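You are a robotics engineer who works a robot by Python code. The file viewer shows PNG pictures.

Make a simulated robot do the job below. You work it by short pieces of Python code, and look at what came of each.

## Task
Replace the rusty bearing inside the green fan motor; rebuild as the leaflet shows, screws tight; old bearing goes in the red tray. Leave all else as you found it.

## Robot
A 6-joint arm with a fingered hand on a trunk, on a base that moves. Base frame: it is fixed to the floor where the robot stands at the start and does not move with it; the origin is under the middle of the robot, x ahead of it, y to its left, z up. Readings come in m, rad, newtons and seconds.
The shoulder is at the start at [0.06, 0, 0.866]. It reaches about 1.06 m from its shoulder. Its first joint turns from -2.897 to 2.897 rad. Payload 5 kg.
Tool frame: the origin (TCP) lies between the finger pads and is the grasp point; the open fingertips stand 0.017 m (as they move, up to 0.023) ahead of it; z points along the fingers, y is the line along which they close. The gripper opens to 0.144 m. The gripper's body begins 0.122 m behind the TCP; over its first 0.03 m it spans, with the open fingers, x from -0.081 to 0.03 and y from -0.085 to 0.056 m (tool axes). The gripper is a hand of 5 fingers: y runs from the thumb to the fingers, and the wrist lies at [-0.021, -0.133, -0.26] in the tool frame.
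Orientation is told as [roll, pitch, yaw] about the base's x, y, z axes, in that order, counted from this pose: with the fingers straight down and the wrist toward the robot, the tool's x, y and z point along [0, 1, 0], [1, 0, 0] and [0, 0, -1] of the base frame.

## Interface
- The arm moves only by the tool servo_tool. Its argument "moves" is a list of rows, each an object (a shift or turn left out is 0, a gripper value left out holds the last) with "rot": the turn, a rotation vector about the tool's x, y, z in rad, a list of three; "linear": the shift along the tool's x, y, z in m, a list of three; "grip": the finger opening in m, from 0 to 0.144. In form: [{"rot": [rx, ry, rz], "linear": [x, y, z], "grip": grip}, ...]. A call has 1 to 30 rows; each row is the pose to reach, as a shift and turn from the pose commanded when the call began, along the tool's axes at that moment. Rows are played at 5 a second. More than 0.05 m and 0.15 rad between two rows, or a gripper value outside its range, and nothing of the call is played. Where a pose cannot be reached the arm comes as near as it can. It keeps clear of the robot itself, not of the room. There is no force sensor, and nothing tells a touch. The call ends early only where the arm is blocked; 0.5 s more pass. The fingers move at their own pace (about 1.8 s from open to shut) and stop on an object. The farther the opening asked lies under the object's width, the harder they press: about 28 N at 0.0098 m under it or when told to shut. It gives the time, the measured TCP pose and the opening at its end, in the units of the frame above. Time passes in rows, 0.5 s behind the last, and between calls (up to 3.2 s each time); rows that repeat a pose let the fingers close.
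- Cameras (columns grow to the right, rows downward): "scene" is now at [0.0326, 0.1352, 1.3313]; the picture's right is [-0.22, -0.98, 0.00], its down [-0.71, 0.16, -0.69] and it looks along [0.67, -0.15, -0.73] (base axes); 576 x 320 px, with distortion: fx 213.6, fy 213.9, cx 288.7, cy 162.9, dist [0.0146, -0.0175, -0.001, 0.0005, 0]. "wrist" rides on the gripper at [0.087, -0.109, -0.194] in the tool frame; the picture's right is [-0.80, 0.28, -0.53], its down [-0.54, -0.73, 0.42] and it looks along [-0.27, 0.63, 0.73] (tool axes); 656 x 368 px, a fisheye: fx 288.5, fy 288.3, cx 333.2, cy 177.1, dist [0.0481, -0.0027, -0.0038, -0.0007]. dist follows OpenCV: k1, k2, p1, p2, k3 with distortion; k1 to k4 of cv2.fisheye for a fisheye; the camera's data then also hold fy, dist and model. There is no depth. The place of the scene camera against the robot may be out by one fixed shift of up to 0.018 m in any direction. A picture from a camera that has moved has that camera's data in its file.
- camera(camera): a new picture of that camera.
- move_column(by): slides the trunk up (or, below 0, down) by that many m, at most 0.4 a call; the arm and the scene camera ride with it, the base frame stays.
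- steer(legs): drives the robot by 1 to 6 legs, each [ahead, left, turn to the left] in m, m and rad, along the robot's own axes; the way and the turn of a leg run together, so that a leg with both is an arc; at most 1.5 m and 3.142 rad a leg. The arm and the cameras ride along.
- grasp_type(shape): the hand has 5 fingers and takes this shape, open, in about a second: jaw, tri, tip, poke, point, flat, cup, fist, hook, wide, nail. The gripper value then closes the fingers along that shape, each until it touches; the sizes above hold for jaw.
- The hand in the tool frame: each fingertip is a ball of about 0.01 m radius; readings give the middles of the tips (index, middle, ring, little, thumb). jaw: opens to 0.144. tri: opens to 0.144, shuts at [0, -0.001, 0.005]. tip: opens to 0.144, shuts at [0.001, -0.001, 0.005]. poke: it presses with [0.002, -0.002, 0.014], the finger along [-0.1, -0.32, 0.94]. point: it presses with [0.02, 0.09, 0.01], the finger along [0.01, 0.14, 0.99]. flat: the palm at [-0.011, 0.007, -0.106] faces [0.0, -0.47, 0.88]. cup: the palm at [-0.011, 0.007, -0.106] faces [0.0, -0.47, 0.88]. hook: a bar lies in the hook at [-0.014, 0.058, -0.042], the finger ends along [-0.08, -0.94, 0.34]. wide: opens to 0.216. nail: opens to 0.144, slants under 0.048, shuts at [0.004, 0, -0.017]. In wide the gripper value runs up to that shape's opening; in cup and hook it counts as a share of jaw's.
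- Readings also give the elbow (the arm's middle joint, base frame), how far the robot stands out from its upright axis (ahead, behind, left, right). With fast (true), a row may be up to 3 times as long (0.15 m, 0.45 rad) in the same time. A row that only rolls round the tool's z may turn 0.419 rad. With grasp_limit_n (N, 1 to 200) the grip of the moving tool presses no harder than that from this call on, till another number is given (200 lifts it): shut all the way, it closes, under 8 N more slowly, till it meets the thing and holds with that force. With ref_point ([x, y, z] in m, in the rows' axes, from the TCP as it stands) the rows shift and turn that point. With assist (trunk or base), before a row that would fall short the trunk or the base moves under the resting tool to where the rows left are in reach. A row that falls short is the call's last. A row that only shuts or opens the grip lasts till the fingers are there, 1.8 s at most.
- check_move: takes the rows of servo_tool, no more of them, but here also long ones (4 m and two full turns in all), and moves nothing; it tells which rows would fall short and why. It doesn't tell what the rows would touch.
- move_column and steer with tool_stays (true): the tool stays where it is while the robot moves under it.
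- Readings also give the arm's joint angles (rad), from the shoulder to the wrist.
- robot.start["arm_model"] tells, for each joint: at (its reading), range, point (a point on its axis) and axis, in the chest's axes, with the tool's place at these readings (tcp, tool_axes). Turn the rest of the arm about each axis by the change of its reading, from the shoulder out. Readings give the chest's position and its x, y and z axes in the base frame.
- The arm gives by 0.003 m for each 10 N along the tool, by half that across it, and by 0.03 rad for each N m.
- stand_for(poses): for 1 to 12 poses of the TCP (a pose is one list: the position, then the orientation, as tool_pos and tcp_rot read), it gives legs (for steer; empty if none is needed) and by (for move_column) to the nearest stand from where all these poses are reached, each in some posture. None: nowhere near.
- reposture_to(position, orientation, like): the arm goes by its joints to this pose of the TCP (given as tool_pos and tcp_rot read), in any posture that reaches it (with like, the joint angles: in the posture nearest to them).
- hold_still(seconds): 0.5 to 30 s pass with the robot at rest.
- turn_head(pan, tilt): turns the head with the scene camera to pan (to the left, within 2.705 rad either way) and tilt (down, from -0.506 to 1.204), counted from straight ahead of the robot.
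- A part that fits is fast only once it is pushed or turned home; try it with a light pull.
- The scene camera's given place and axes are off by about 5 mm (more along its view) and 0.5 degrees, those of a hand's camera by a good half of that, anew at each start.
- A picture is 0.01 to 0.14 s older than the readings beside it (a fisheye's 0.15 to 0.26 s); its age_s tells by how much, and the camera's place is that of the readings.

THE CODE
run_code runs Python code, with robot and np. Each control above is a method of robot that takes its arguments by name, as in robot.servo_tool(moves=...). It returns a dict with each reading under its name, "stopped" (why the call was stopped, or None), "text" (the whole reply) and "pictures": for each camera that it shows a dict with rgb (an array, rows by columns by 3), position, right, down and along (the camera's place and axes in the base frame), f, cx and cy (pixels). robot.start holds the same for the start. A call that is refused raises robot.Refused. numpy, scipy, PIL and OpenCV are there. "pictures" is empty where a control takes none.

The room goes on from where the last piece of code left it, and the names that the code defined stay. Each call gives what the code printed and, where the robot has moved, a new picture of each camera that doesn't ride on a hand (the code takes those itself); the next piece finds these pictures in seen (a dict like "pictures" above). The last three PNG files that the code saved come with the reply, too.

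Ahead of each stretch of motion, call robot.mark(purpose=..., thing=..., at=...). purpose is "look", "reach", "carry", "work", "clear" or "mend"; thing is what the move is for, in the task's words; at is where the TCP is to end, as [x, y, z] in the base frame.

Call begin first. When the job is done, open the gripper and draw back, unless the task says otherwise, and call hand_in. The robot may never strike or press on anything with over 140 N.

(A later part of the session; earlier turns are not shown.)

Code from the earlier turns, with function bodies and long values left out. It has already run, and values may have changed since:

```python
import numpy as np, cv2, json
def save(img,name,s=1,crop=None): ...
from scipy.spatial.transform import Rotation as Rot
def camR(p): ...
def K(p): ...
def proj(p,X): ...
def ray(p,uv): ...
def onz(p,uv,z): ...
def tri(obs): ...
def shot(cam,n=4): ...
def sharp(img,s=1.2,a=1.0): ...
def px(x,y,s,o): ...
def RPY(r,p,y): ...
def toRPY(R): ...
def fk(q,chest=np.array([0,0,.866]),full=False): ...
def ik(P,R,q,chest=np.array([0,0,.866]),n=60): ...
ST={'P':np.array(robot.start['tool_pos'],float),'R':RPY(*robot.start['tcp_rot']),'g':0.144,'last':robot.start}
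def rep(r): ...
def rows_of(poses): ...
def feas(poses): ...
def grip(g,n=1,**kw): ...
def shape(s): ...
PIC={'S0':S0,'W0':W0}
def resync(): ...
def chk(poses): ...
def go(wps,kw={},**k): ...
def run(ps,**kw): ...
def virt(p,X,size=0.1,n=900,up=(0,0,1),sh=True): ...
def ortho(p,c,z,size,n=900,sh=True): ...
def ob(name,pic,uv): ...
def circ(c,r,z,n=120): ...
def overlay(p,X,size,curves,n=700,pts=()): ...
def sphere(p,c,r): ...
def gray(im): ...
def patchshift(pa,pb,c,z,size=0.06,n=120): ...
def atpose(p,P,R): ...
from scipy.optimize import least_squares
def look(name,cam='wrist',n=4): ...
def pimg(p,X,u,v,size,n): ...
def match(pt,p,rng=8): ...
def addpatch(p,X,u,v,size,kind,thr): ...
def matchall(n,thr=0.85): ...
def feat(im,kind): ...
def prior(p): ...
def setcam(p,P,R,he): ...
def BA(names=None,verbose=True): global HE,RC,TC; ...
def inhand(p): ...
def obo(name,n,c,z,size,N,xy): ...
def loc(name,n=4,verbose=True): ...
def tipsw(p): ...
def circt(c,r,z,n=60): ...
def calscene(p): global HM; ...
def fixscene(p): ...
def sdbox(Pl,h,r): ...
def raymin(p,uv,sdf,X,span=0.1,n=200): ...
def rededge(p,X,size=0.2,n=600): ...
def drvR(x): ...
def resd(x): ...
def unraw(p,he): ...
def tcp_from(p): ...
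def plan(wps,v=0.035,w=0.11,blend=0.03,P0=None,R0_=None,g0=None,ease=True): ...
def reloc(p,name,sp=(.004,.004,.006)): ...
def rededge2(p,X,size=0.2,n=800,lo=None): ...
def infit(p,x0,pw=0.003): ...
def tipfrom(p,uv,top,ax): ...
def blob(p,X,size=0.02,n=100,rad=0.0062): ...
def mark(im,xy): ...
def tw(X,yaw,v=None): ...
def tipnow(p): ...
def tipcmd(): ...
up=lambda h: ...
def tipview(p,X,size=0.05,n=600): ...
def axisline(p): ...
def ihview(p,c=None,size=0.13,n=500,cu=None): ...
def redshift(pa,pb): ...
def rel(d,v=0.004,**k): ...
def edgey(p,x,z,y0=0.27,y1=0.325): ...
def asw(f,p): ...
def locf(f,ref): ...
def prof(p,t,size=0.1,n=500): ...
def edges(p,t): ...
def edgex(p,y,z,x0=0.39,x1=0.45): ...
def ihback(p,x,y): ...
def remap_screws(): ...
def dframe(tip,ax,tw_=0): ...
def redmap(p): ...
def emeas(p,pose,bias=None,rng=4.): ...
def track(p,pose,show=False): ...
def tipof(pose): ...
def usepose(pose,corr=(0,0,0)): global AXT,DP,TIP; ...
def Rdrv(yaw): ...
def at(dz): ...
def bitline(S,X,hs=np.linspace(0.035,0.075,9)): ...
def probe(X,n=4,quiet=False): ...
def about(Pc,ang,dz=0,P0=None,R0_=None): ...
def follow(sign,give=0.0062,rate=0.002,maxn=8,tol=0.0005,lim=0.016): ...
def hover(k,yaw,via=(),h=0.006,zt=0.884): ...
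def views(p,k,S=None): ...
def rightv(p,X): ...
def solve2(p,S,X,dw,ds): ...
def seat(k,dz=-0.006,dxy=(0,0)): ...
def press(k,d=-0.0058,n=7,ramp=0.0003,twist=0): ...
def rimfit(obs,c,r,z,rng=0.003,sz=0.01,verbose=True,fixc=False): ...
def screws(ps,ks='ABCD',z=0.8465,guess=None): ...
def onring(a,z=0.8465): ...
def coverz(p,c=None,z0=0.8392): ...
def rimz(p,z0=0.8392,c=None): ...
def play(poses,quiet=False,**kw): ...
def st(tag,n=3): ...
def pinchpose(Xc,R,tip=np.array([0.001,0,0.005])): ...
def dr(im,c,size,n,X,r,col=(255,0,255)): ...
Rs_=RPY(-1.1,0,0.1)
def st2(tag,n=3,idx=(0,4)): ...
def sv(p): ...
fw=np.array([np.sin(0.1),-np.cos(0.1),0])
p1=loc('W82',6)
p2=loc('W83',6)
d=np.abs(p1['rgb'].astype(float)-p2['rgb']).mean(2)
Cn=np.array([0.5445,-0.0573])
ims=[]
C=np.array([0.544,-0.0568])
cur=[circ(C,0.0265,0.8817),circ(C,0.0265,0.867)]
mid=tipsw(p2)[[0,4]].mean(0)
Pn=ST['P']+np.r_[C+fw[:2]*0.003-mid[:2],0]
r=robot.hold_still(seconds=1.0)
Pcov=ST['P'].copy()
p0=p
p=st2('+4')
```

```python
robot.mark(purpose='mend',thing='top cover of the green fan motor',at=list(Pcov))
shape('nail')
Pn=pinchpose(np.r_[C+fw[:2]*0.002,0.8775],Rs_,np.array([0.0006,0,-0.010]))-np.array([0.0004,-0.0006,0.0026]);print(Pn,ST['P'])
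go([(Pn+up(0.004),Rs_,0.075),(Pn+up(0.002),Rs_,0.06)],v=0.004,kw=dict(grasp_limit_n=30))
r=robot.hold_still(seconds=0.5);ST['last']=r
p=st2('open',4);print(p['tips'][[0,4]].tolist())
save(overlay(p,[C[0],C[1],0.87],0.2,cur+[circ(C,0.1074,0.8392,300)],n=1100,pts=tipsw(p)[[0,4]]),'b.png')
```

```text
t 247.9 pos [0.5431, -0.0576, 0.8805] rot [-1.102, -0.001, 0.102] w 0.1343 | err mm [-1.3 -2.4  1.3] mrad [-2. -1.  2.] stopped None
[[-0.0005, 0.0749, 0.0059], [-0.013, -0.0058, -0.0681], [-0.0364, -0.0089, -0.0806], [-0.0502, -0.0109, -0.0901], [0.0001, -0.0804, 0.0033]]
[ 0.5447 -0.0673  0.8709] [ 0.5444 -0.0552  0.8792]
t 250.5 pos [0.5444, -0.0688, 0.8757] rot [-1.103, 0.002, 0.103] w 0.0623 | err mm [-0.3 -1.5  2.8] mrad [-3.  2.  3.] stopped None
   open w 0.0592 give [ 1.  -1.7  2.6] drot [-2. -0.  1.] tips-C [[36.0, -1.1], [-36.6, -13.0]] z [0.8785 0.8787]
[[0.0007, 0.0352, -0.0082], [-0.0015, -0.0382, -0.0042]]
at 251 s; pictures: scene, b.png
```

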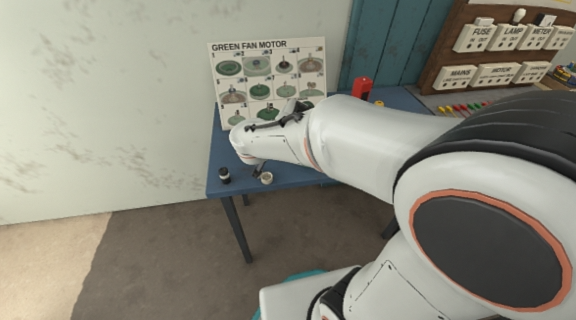

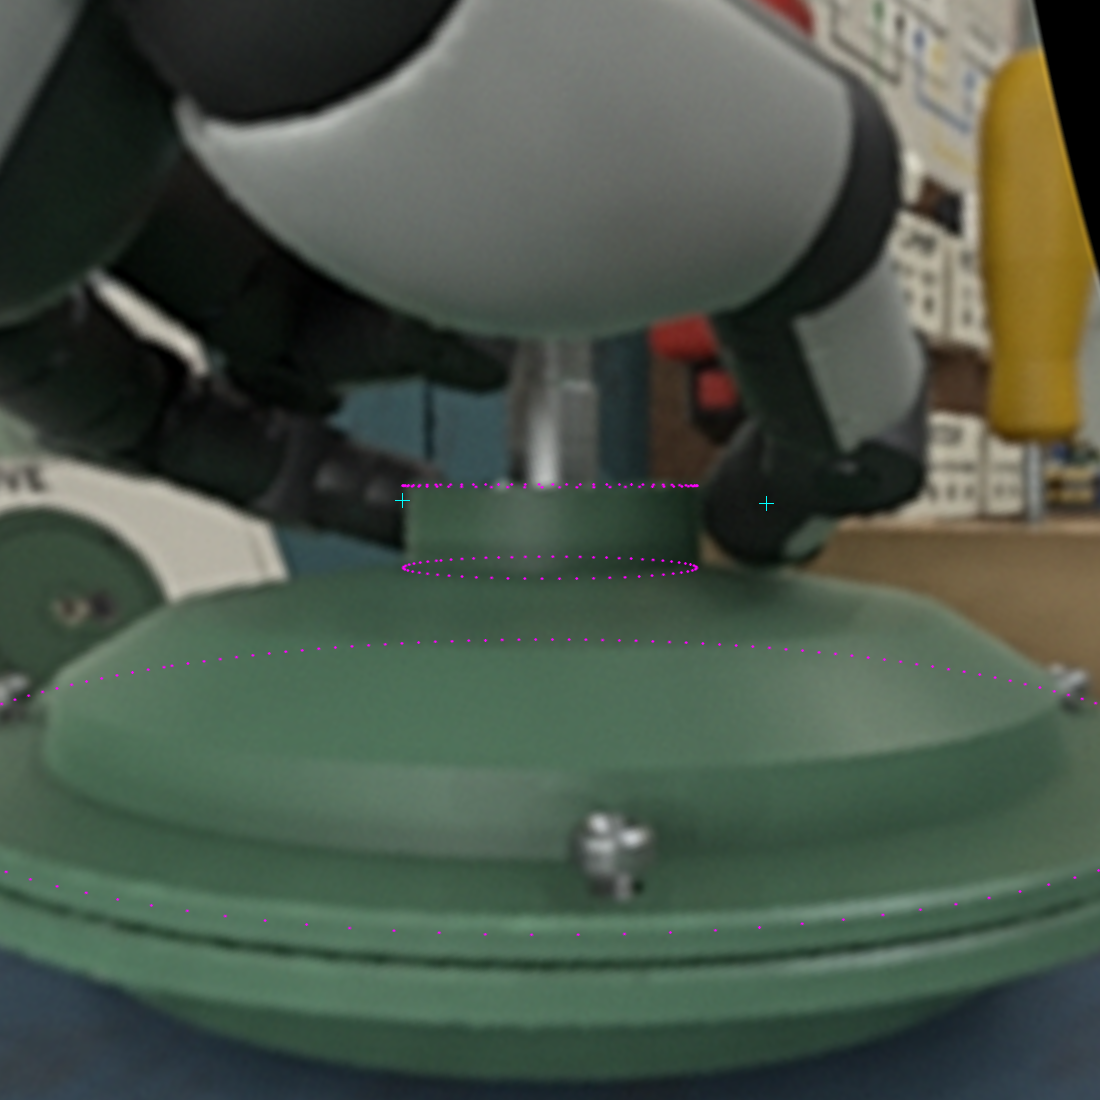

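```python
Rn=Rot.from_rotvec(-fw*0.04).as_matrix()@Rs_
go([(ST['P']+np.array([0,0.001,-0.0028]),Rn)],v=0.004)
p0=st2('low',4);print(p0['tips'][[0,4]].tolist())
grip(0.035,grasp_limit_n=10)
r=robot.hold_still(seconds=0.7);ST['last']=r;rep(r)
p=st2('10N',4);print(p['tips'][[0,4]].tolist())
save(np.hstack([sv(p0),sv(p)]),'b.png')
```

```text
t 251.9 pos [0.5456, -0.0674, 0.8743] rot [-1.104, 0.036, 0.101] w 0.059 | err mm [ 0.9 -1.1  4.2] mrad [-4. -4.  1.] stopped None
   low w 0.0590 give [ 0.7 -1.1  3.7] drot [ -1. -10.   1.] tips-C [[40.7, -0.4], [-41.8, -7.9]] z [0.8756 0.8791]
[[0.0001, 0.04, -0.0069], [-0.0004, -0.0429, -0.0082]]
t 252.6 pos [0.5458, -0.0644, 0.8747] rot [-1.1, 0.036, 0.104] w 0.0524 | err mm [1.1 1.9 4.6] mrad [ 0. -4.  4.] stopped None
t 253.4 pos [0.5465, -0.0657, 0.873] rot [-1.1, 0.034, 0.102] w 0.0507 | err mm [1.8 0.6 2.9] mrad [ 1. -6.  2.] stopped None
   10N w 0.0507 give [ 1.5 -0.3  3.7] drot [ 2. -9.  1.] tips-C [[33.2, 6.3], [-33.2, 0.8]] z [0.8768 0.8793]
[[0.0023, 0.0323, -0.0134], [0.0024, -0.0343, -0.0147]]
at 253 s; pictures: scene, b.png
```

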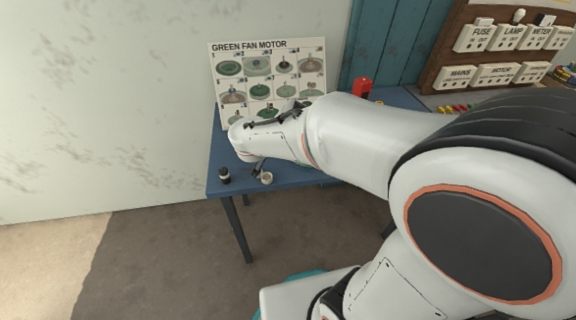

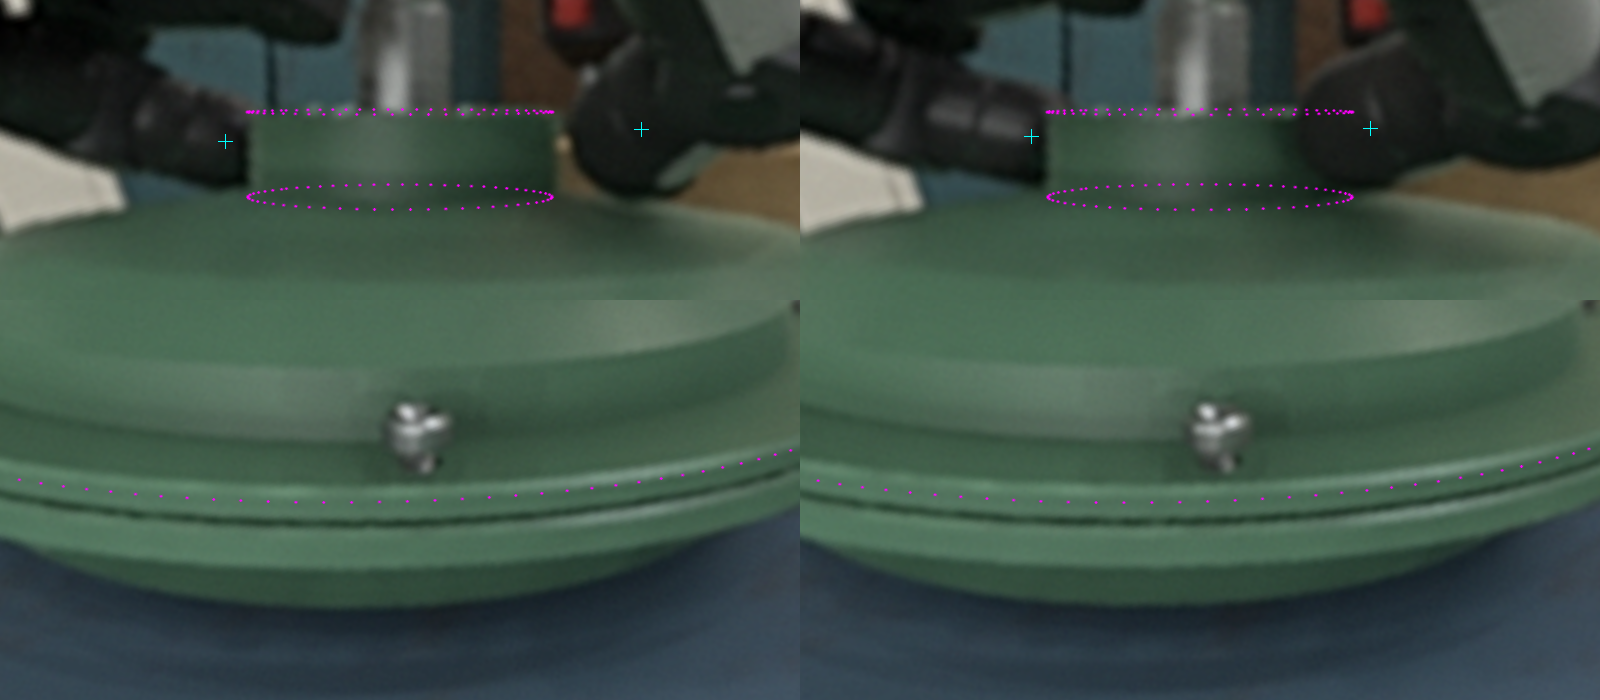

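```python
Pcov=ST['P'].copy();print(Pcov)
robot.mark(purpose='work',thing='top cover of the green fan motor',at=list(Pcov+up(0.01)))
p0=p
rel([0,0,0.004],v=0.004)
p=st2('+4');print(p['tips'][[0,4]].tolist())
save(np.hstack([sv(p0),sv(p)]),'b.png')
```

```text
[ 0.5447 -0.0663  0.8701]
t 254.2 pos [0.5447, -0.0637, 0.8773] rot [-1.099, 0.04, 0.104] w 0.05 | err mm [-0.   2.6  3.2] mrad [1. 0. 4.] stopped None
   +4 w 0.0500 give [0.5 1.7 3.2] drot [ 0. -2.  2.] tips-C [[32.3, 8.7], [-33.1, 4.6]] z [0.8808 0.8855]
[[0.0019, 0.0324, -0.014], [0.001, -0.0332, -0.0173]]
at 255 s; pictures: scene, b.png
```

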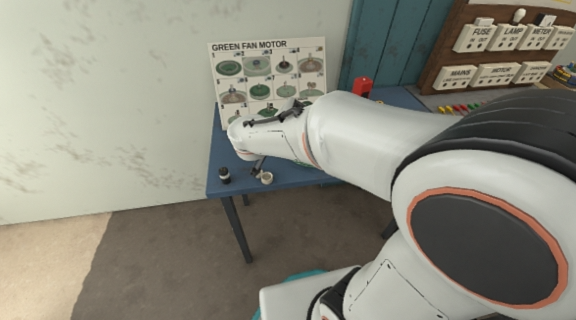

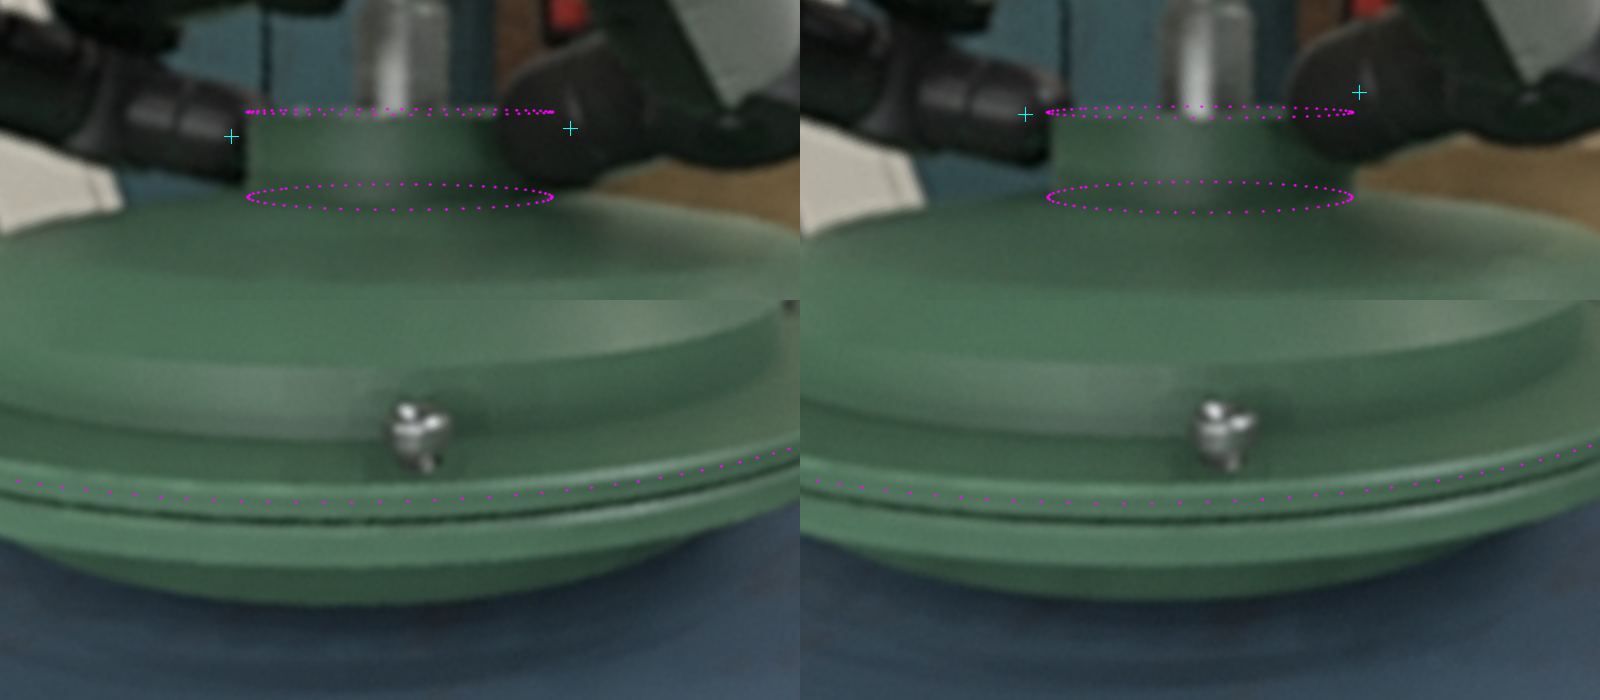

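```python
Psh=pinchpose(np.r_[C+fw[:2]*0.003,0.920],Rs_,np.array([0.0,0,0.005]))-np.array([0.0004,-0.0006,0.0022]);print(Psh)
robot.mark(purpose='reach',thing='shaft of the green fan motor, to lift the cover with the stator',at=list(Psh))
shape('tip')
go([(Psh,Rs_,0.04)],v=0.012,kw=dict(grasp_limit_n=25))
r=robot.hold_still(seconds=0.5);ST['last']=r
p=st2('open',4);print(p['tips'][[0,4]].tolist())
save(overlay(p,[C[0],C[1],0.88],0.26,cur+[circ(C,0.1074,0.8392,300),circ(C,0.0075,0.901),circ(C,0.006,0.944)],n=1100,pts=tipsw(p)[[0,4]]),'b.png')
```

```text
[ 0.5435 -0.0548  0.9201]
t 255.6 pos [0.5452, -0.0678, 0.8771] rot [-1.101, 0.04, 0.1] w 0.1322 | err mm [ 0.5 -1.5  3. ] mrad [-1. -0.  0.] stopped None
[[-0.0002, 0.0808, 0.0041], [-0.0121, -0.0057, -0.0677], [-0.0353, -0.0102, -0.0798], [-0.0527, -0.0106, -0.0897], [0.0013, -0.0808, 0.0027]]
t 258.2 pos [0.5426, -0.0572, 0.9221] rot [-1.097, 0.0, 0.098] w 0.0334 | err mm [-0.9 -2.4  2. ] mrad [ 3.  0. -2.] stopped None
   open w 0.0384 give [-0.  -1.1  1.6] drot [ 3.  1. -4.] tips-C [[28.8, -1.4], [-31.0, -6.6]] z [0.9188 0.9194]
[[0.0002, 0.029, 0.0059], [0.0, -0.031, 0.0051]]
at 259 s; pictures: scene, b.png
```

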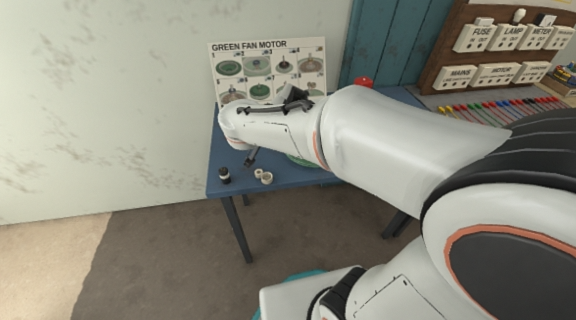

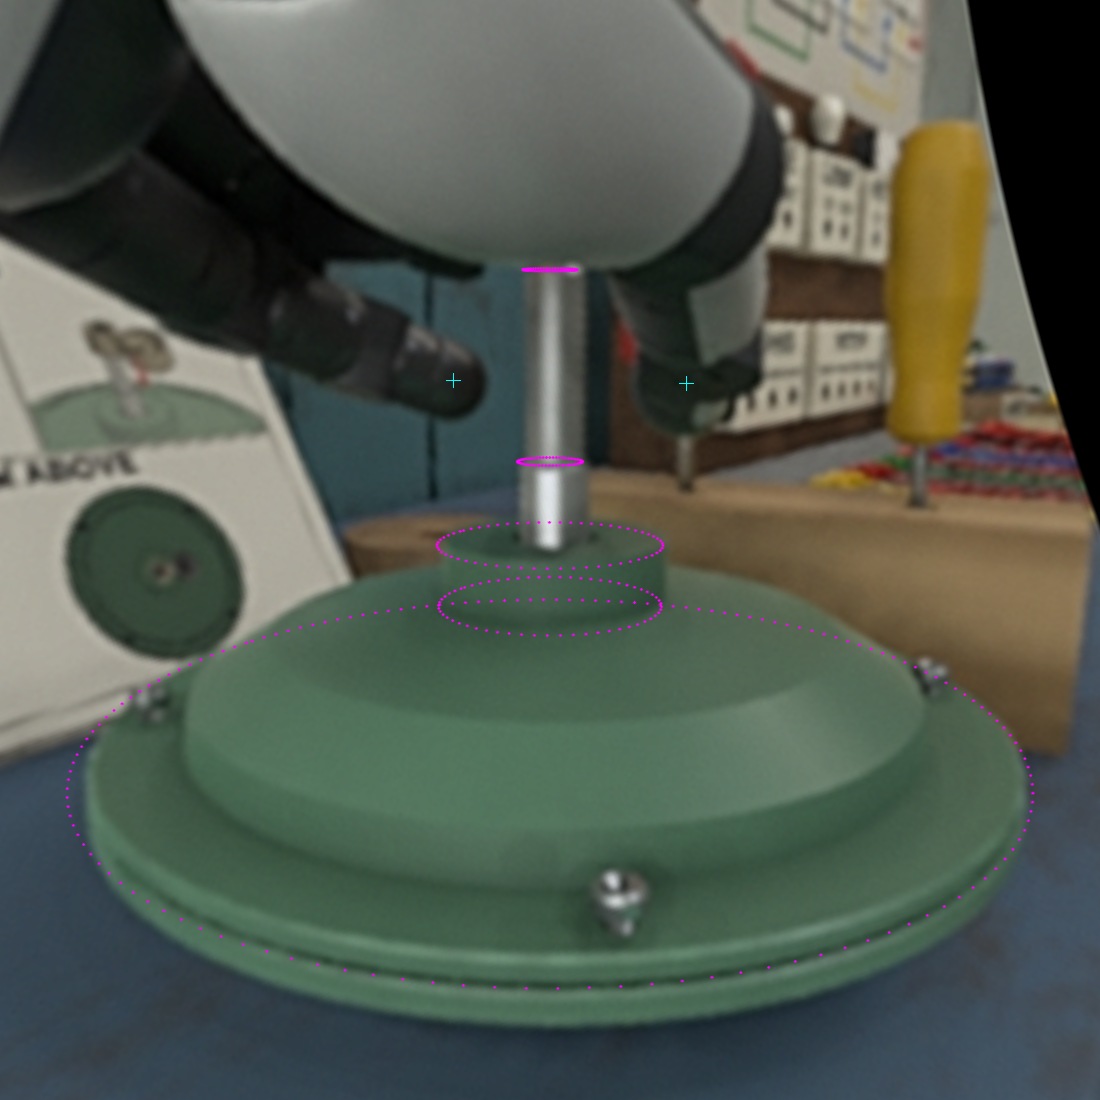

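```python
im,back,fwd=virt(p,[C[0],C[1],0.88],0.26,1100)
obs=np.array([back(150,700),back(620,888),back(930,672)])
def fitC(p,obs,angs,c0,a0=34.7,z=0.8468):
    def res(x):
        a=np.radians(x[2]+np.array(angs));return (proj(p,np.c_[x[0]+0.0972*np.cos(a),x[1]+0.0972*np.sin(a),np.full(len(a),z)])-obs).ravel()
    s=least_squares(res,[c0[0],c0[1],a0],x_scale=[1e-3,1e-3,1]);print(s.x,s.fun.round(2));return s.x
x=fitC(p,obs,[0,90,180],C)
Cn=x[:2]
save(overlay(p,[Cn[0],Cn[1],0.88],0.26,[circ(Cn,0.0265,0.8817),circ(Cn,0.1074,0.8392,300),circ(Cn,0.0075,0.901),circ(Cn,0.006,0.944)],n=1100,pts=tipsw(p)[[0,4]]),'b.png')
```

```text
[ 0.5444 -0.0597 37.9742] [ 2.12 -0.46 -0.46  0.    1.18  1.38]
at 259 s; pictures: b.png
```

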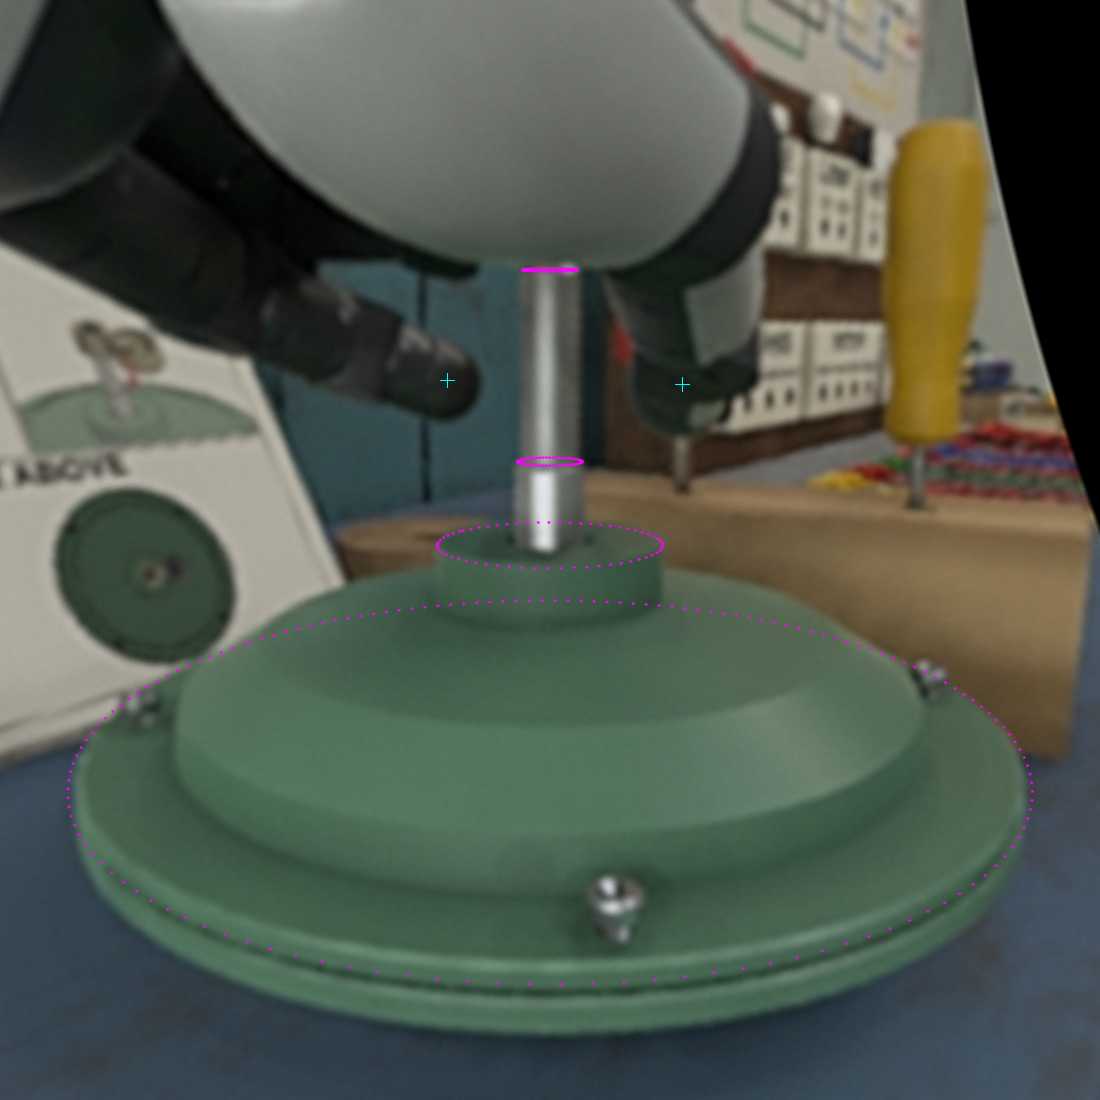

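```python
C=np.array([0.5456,-0.0617]);cur=[circ(C,0.0265,0.8817),circ(C,0.0265,0.867)]
go([(ST['P']+np.array([0.0027,-0.0035,0]),Rs_,0.024)],v=0.005)
grip(0.0,grasp_limit_n=10)
p0=st2('10N',4);print(p0['tips'][[0,4]].tolist())
def sv2(p): return overlay(p,[C[0],C[1],0.875],0.26,cur+[circ(C,0.1074,0.8392,300)],n=800,pts=tipsw(p)[[0,4]])
save(sv2(p0),'b.png',1.3)
```

```text
t 260.3 pos [0.5445, -0.0583, 0.9216] rot [-1.097, -0.001, 0.098] w 0.0219 | err mm [-1.7 -0.   1.5] mrad [ 3. -1. -2.] stopped None
t 261.6 pos [0.5444, -0.0587, 0.9212] rot [-1.097, -0.001, 0.098] w 0.0059 | err mm [-1.8 -0.4  1.1] mrad [ 3. -1. -2.] stopped None
   10N w 0.0059 give [-0.5 -1.1  1.6] drot [ 3. -0. -4.] tips-C [[13.6, -0.7], [-15.5, -3.5]] z [0.9179 0.9195]
[[0.0014, 0.0132, 0.0056], [-0.0001, -0.0161, 0.0049]]
at 262 s; pictures: scene, b.png
```

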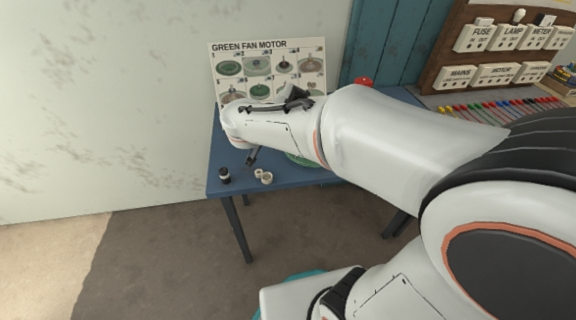

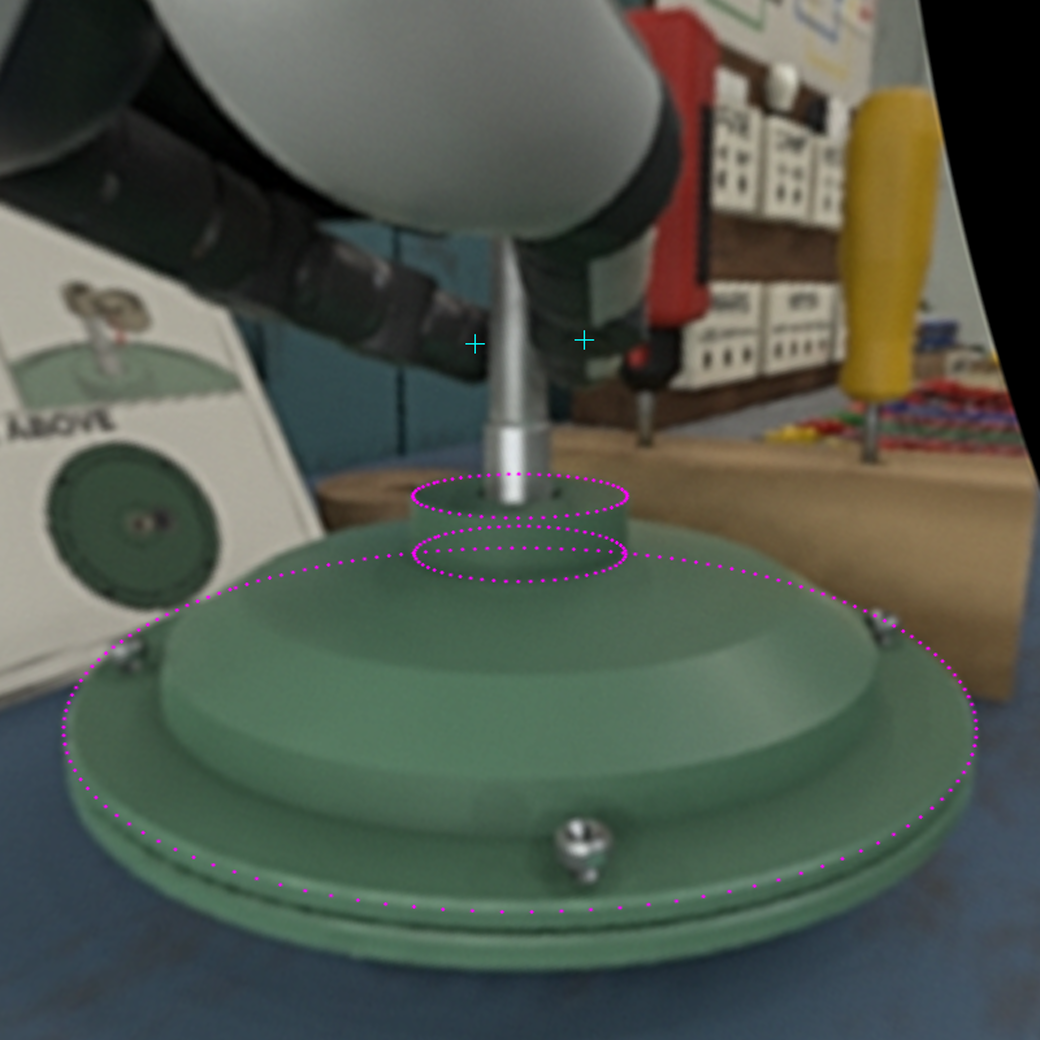

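```python
Psh=ST['P'].copy();print(Psh)
robot.mark(purpose='work',thing='stator with the top cover, by the shaft',at=list(Psh+up(0.01)))
play([(ST['P'],Rs_,0.0)]*2,grasp_limit_n=24)
p0=st2('24N',3);print(p0['tips'][[0,4]].tolist())
rel([0,0,0.006],v=0.003)
p=st2('+6',3);print(p['tips'][[0,4]].tolist())
save(np.hstack([sv2(p0),sv2(p)]),'b.png')
```

```text
[ 0.5462 -0.0583  0.9201]
t 262.5 pos [0.5445, -0.0588, 0.9214] rot [-1.097, -0.002, 0.098] w 0.0054 | err mm [-1.7 -0.5  1.3] mrad [ 3. -2. -2.] stopped None
   24N w 0.0054 give [-0.3 -0.9  2.2] drot [ 3. -2. -5.] tips-C [[13.4, -1.4], [-13.6, -2.7]] z [0.9183 0.9206]
[[0.0012, 0.0127, 0.0065], [-0.0003, -0.0143, 0.0043]]
t 263.4 pos [0.546, -0.0596, 0.9244] rot [-1.095, 0.002, 0.096] w 0.0054 | err mm [-0.2 -1.3 -1.7] mrad [ 5.  2. -4.] stopped None
   +6 w 0.0054 give [-0.1 -1.4 -2.5] drot [ 5.  3. -6.] tips-C [[13.4, -0.4], [-13.8, -2.0]] z [0.918  0.9202]
[[0.0032, 0.0127, 0.0058], [0.0018, -0.0145, 0.004]]
at 263 s; pictures: scene, b.png
```

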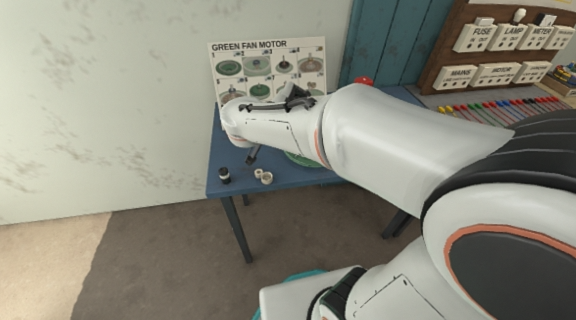

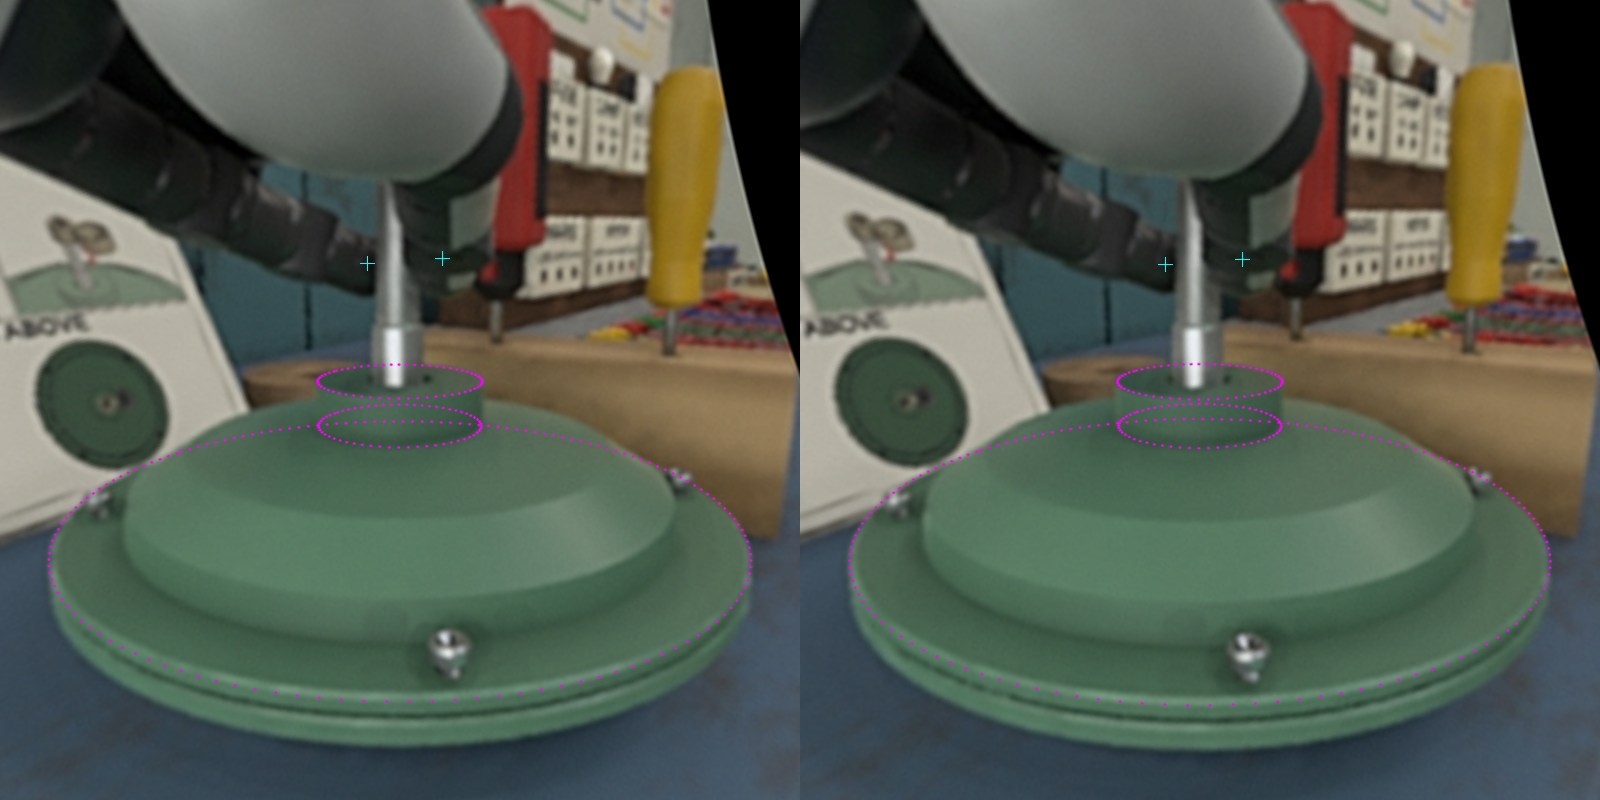

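```python
p0=p
rel([0,0,0.004],v=0.003)
p=st2('+10',3);print(p['tips'][[0,4]].tolist())
save(np.hstack([sv2(p0),sv2(p)]),'b.png')
```

```text
t 264.3 pos [0.5459, -0.0606, 0.9283] rot [-1.097, 0.002, 0.097] w 0.0047 | err mm [-0.3 -2.3 -1.8] mrad [ 3.  2. -3.] stopped None
   +10 w 0.0047 give [ 1.1 -2.  -1.2] drot [ 4.  1. -5.] tips-C [[11.5, -0.7], [-10.5, -2.3]] z [0.9241 0.9242]
[[0.0028, 0.0096, 0.0049], [0.0029, -0.0124, 0.0045]]
at 264 s; pictures: scene, b.png
```

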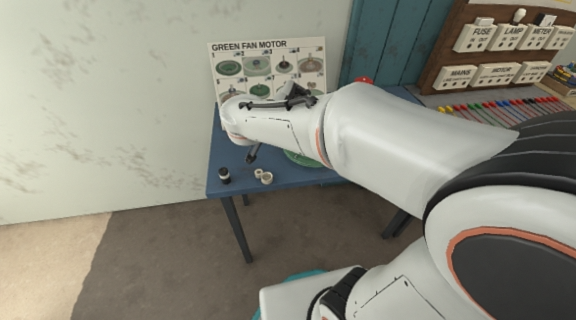

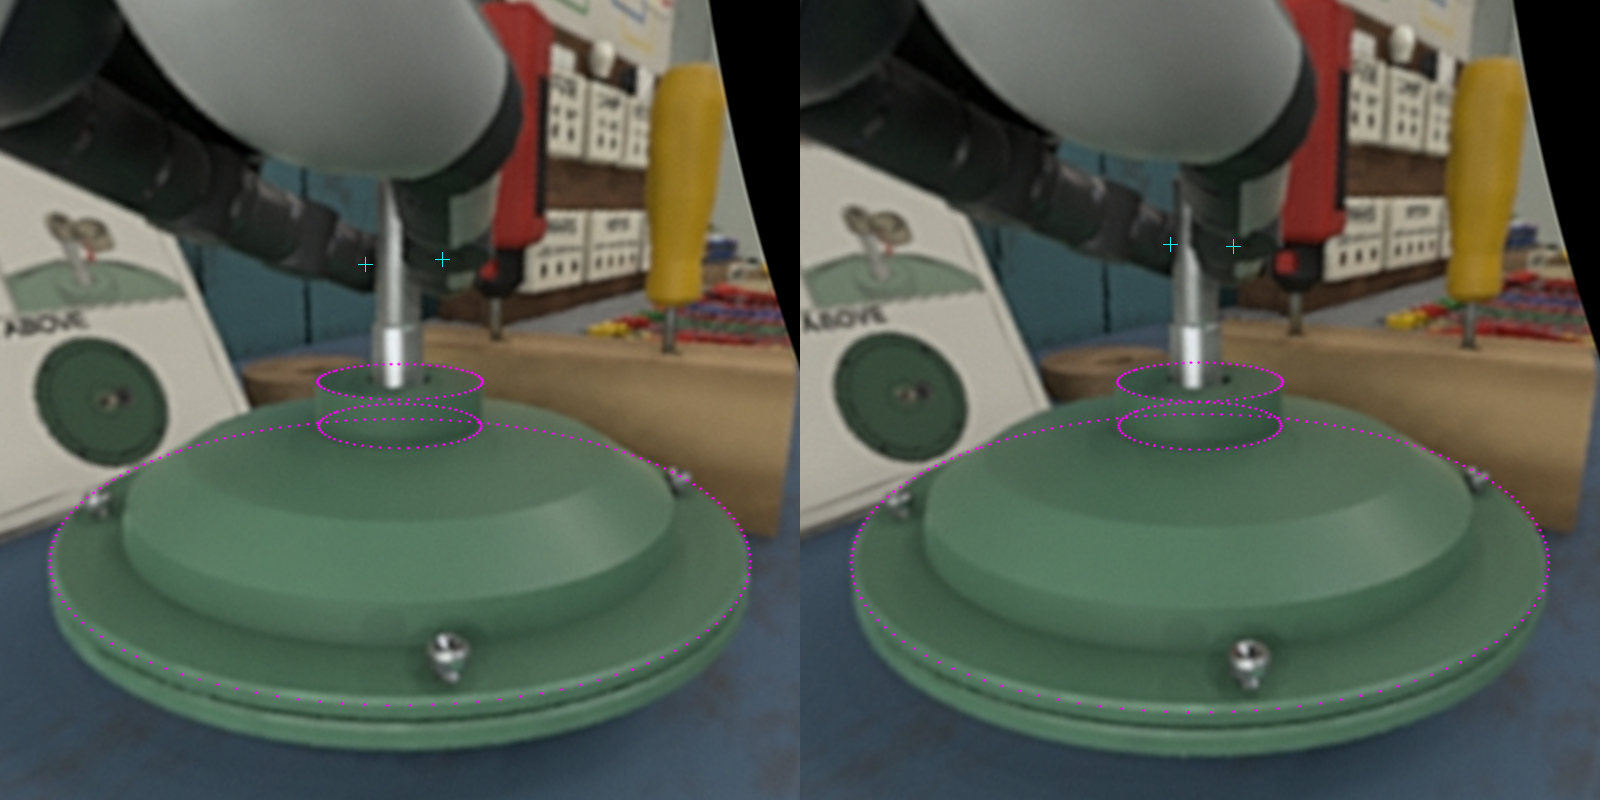

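```python
for roll in (-1.35,-1.42):
  for yaw in (0.1,0.2,0.3,0.4):
    R=RPY(roll,0,yaw);f_=np.array([np.sin(yaw),-np.cos(yaw)]);Pg=pinchpose(np.r_[C+f_*0.005,0.877],R,np.array([0,0,0.005]))
    R2=RPY(roll,0,0);Ps=pinchpose([0.60,0.175,0.842],R2)
    ps=plan([(Pg+up(0.02),R),(Pg,R)]);fg=feas(ps)
    f=feas(plan([(Pg+up(0.02),R),(Pg,R),(Pg+up(0.14),R),(Ps+up(0.175),R2),(Ps,R2)]))
    print(roll,yaw,'err %.4f sv %.3f step %.2f'%f[:3],'q grasp',fg[3].round(2),'q set',f[3].round(2),'cam',(Pg+R@[0.087,-0.109,-0.194]).round(3),chk(ps)['text'][:60])
```

```text
-1.35 0.1 err 0.0000 sv 0.106 step 0.14 q grasp [-0.48  0.04  0.    2.32 -2.07  1.49  0.48] q set [-0.81  0.62  0.    1.59 -1.97  1.94  0.15] cam [0.416 0.135 0.836] every row is in reach
fingertips at the last pose, as now be
-1.35 0.2 err 0.0000 sv 0.106 step 0.14 q grasp [-0.47 -0.03  0.    2.4  -2.12  1.39  0.53] q set [-0.81  0.62  0.    1.59 -1.97  1.94  0.15] cam [0.397 0.121 0.836] every row is in reach
fingertips at the last pose, as now be
-1.35 0.3 err 0.0000 sv 0.106 step 0.15 q grasp [-0.45 -0.11  0.    2.48 -2.18  1.29  0.59] q set [-0.81  0.62  0.    1.59 -1.97  1.94  0.15] cam [0.38  0.105 0.836] every row is in reach
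fingertips at the last pose, as now be
-1.35 0.4 err 0.0000 sv 0.103 step 0.16 q grasp [-0.41 -0.18  0.    2.55 -2.26  1.17  0.66] q set [-0.81  0.62  0.    1.59 -1.97  1.94  0.15] cam [0.364 0.088 0.836] every row is in reach
fingertips at the last pose, as now be
-1.42 0.1 err 0.0000 sv 0.107 step 0.13 q grasp [-0.5   0.08  0.    2.32 -2.14  1.56  0.47] q set [-0.82  0.65  0.    1.58 -2.03  1.99  0.11] cam [0.417 0.131 0.821] every row is in reach
fingertips at the last pose, as now be
-1.42 0.2 err 0.0000 sv 0.107 step 0.14 q grasp [-0.49  0.01  0.    2.41 -2.2   1.47  0.53] q set [-0.82  0.65  0.    1.58 -2.03  1.99  0.11] cam [0.398 0.117 0.821] every row is in reach
fingertips at the last pose, as now be
-1.42 0.3 err 0.0000 sv 0.107 step 0.15 q grasp [-0.46 -0.06  0.    2.49 -2.26  1.38  0.59] q set [-0.82  0.65  0.    1.58 -2.03  1.99  0.11] cam [0.381 0.102 0.821] every row is in reach
fingertips at the last pose, as now be
-1.42 0.4 err 0.0000 sv 0.106 step 0.16 q grasp [-0.43 -0.14  0.    2.56 -2.34  1.27  0.66] q set [-0.82  0.65  0.    1.58 -2.03  1.99  0.11] cam [0.365 0.084 0.821] every row is in reach
fingertips at the last pose, as now be
at 264 s; pictures: scene
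```

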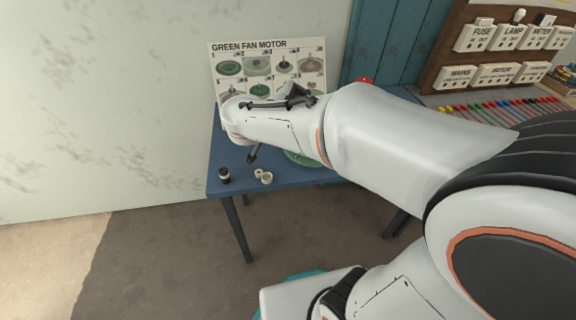

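```python
Rh=RPY(-1.42,0,0.3);fw=np.array([np.sin(0.3),-np.cos(0.3),0])
Ph=pinchpose(np.r_[C+fw[:2]*0.006,0.877],Rh,np.array([0,0,0.005]))-np.array([0.0,-0.0006,0.002]);print(Ph)
robot.mark(purpose='reach',thing='top cover of the green fan motor (hub, level hand)',at=list(Ph))
play([(ST['P']-up(0.003),Rs_,0.0),(ST['P']-up(0.004),Rs_,0.0)],quiet=True)
grip(0.062,quiet=True)
go([(Ph+up(0.035),Rh),(Ph+up(0.006),Rh)],v=0.008,w=0.09,blend=0.01)
p=st2('near',4);print(p['tips'][[0,4]].tolist())
save(p['rgb'],'a.png',2)
save(overlay(p,[C[0],C[1],0.87],0.26,cur+[circ(C,0.1074,0.8392,300)],n=1100,pts=tipsw(p)[[0,4]]),'b.png')
```

```text
[ 0.5459 -0.0621  0.8758]
t 269.0 pos [0.5461, -0.0626, 0.8832] rot [-1.419, 0.0, 0.306] w 0.0608 | err mm [ 0.2 -0.5  1.4] mrad [1. 0. 6.] stopped None
   near w 0.0608 give [ 1.2 -1.5  4.3] drot [ 2. -1.  2.] tips-C [[42.6, 4.6], [-38.2, -18.6]] z [0.8851 0.8851]
[[0.0001, 0.0411, 0.0061], [0.0002, -0.0429, 0.0042]]
at 269 s; pictures: scene, a.png, b.png
```

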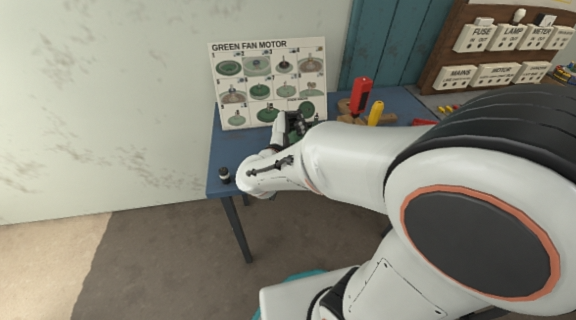

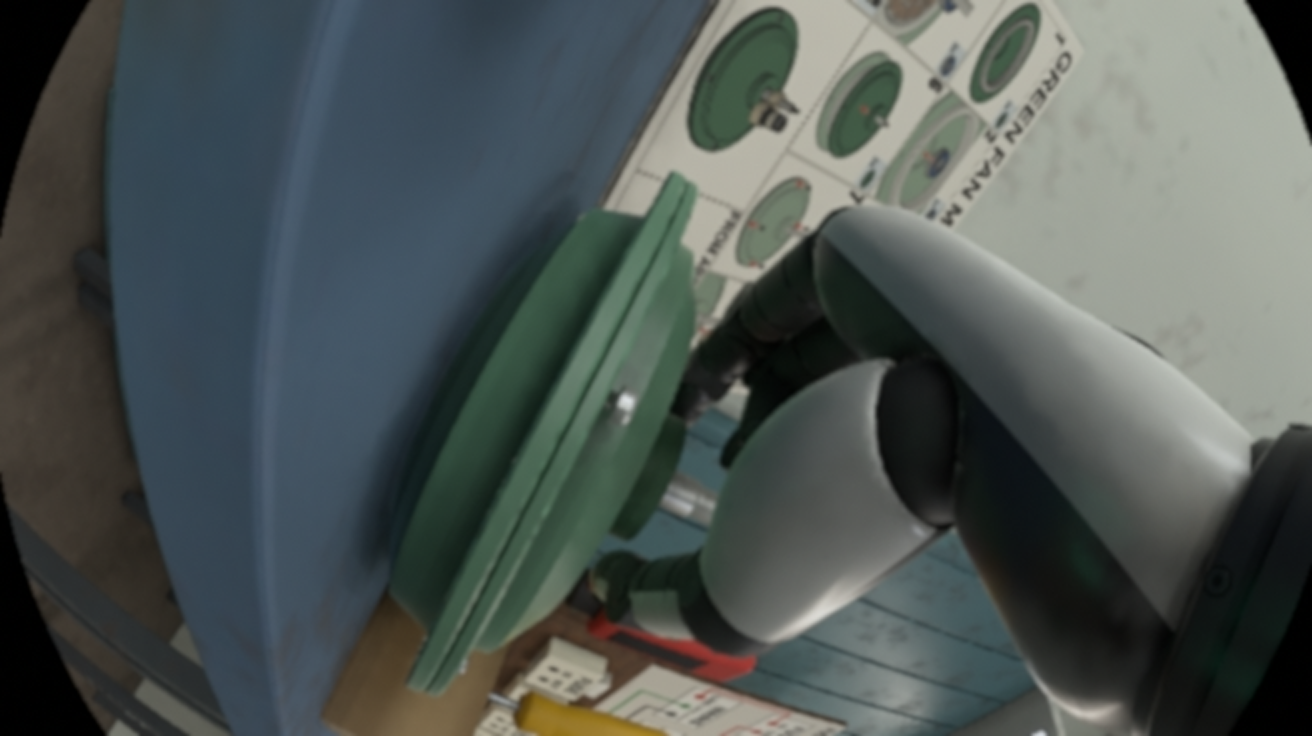

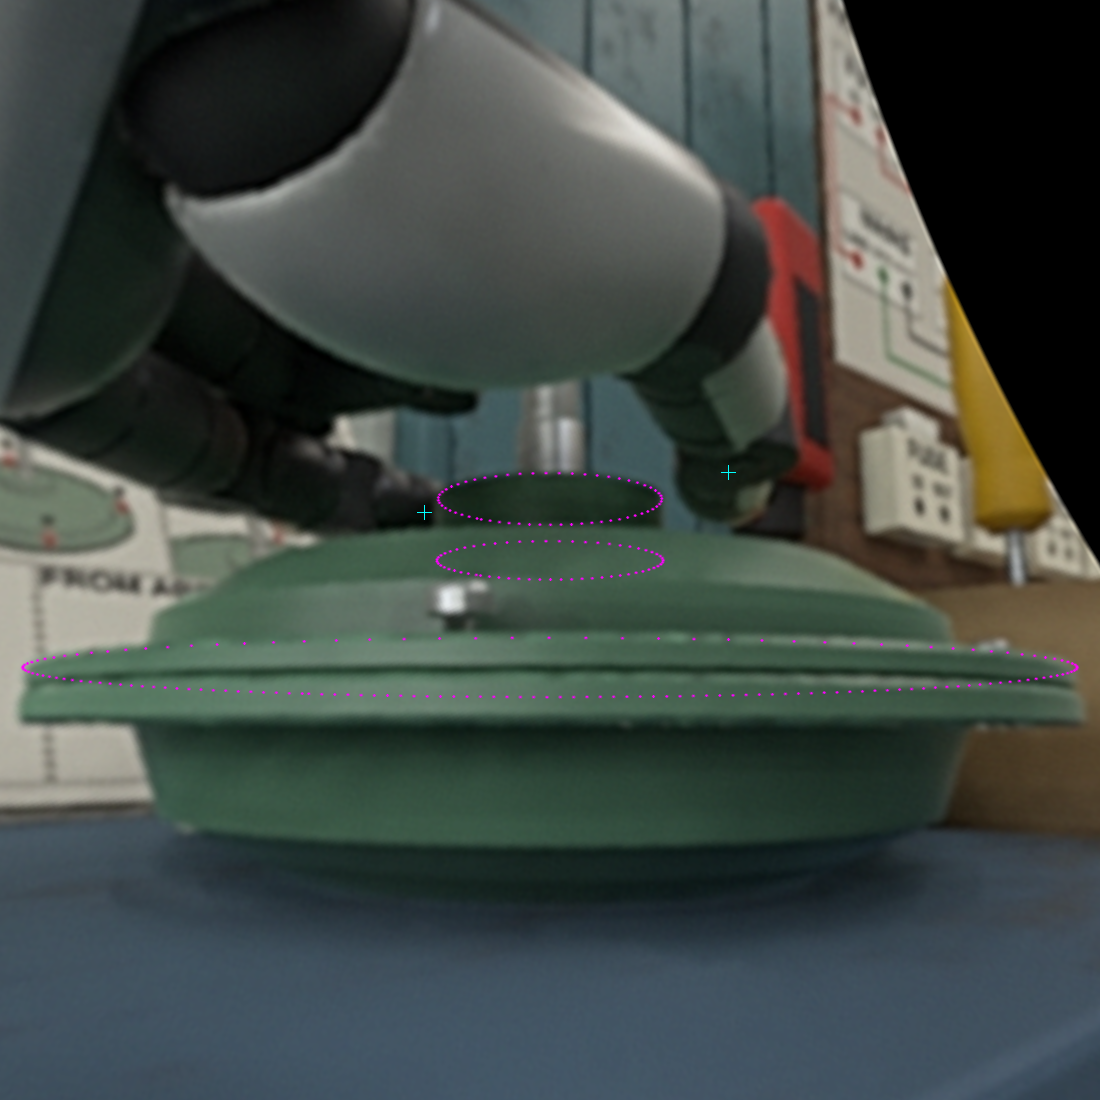

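```python
PIC['W84']=p
# find the leaflet's panel 7 in several pictures
def leafpt(p,uv,P0=np.array([0.72,0.05,0.80]),n=None):
    return None
pa=PIC['W76'];save(pa['rgb'],'a.png',2)
save(PIC['W71']['rgb'],'b.png',2)
save(overlay(p,np.r_[C+0.0972*np.array([np.cos(np.radians(127.5)),np.sin(np.radians(127.5))]),0.838],0.04,[],n=800),'c.png')
```

```text
at 269 s; pictures: a.png, b.png, c.png
```

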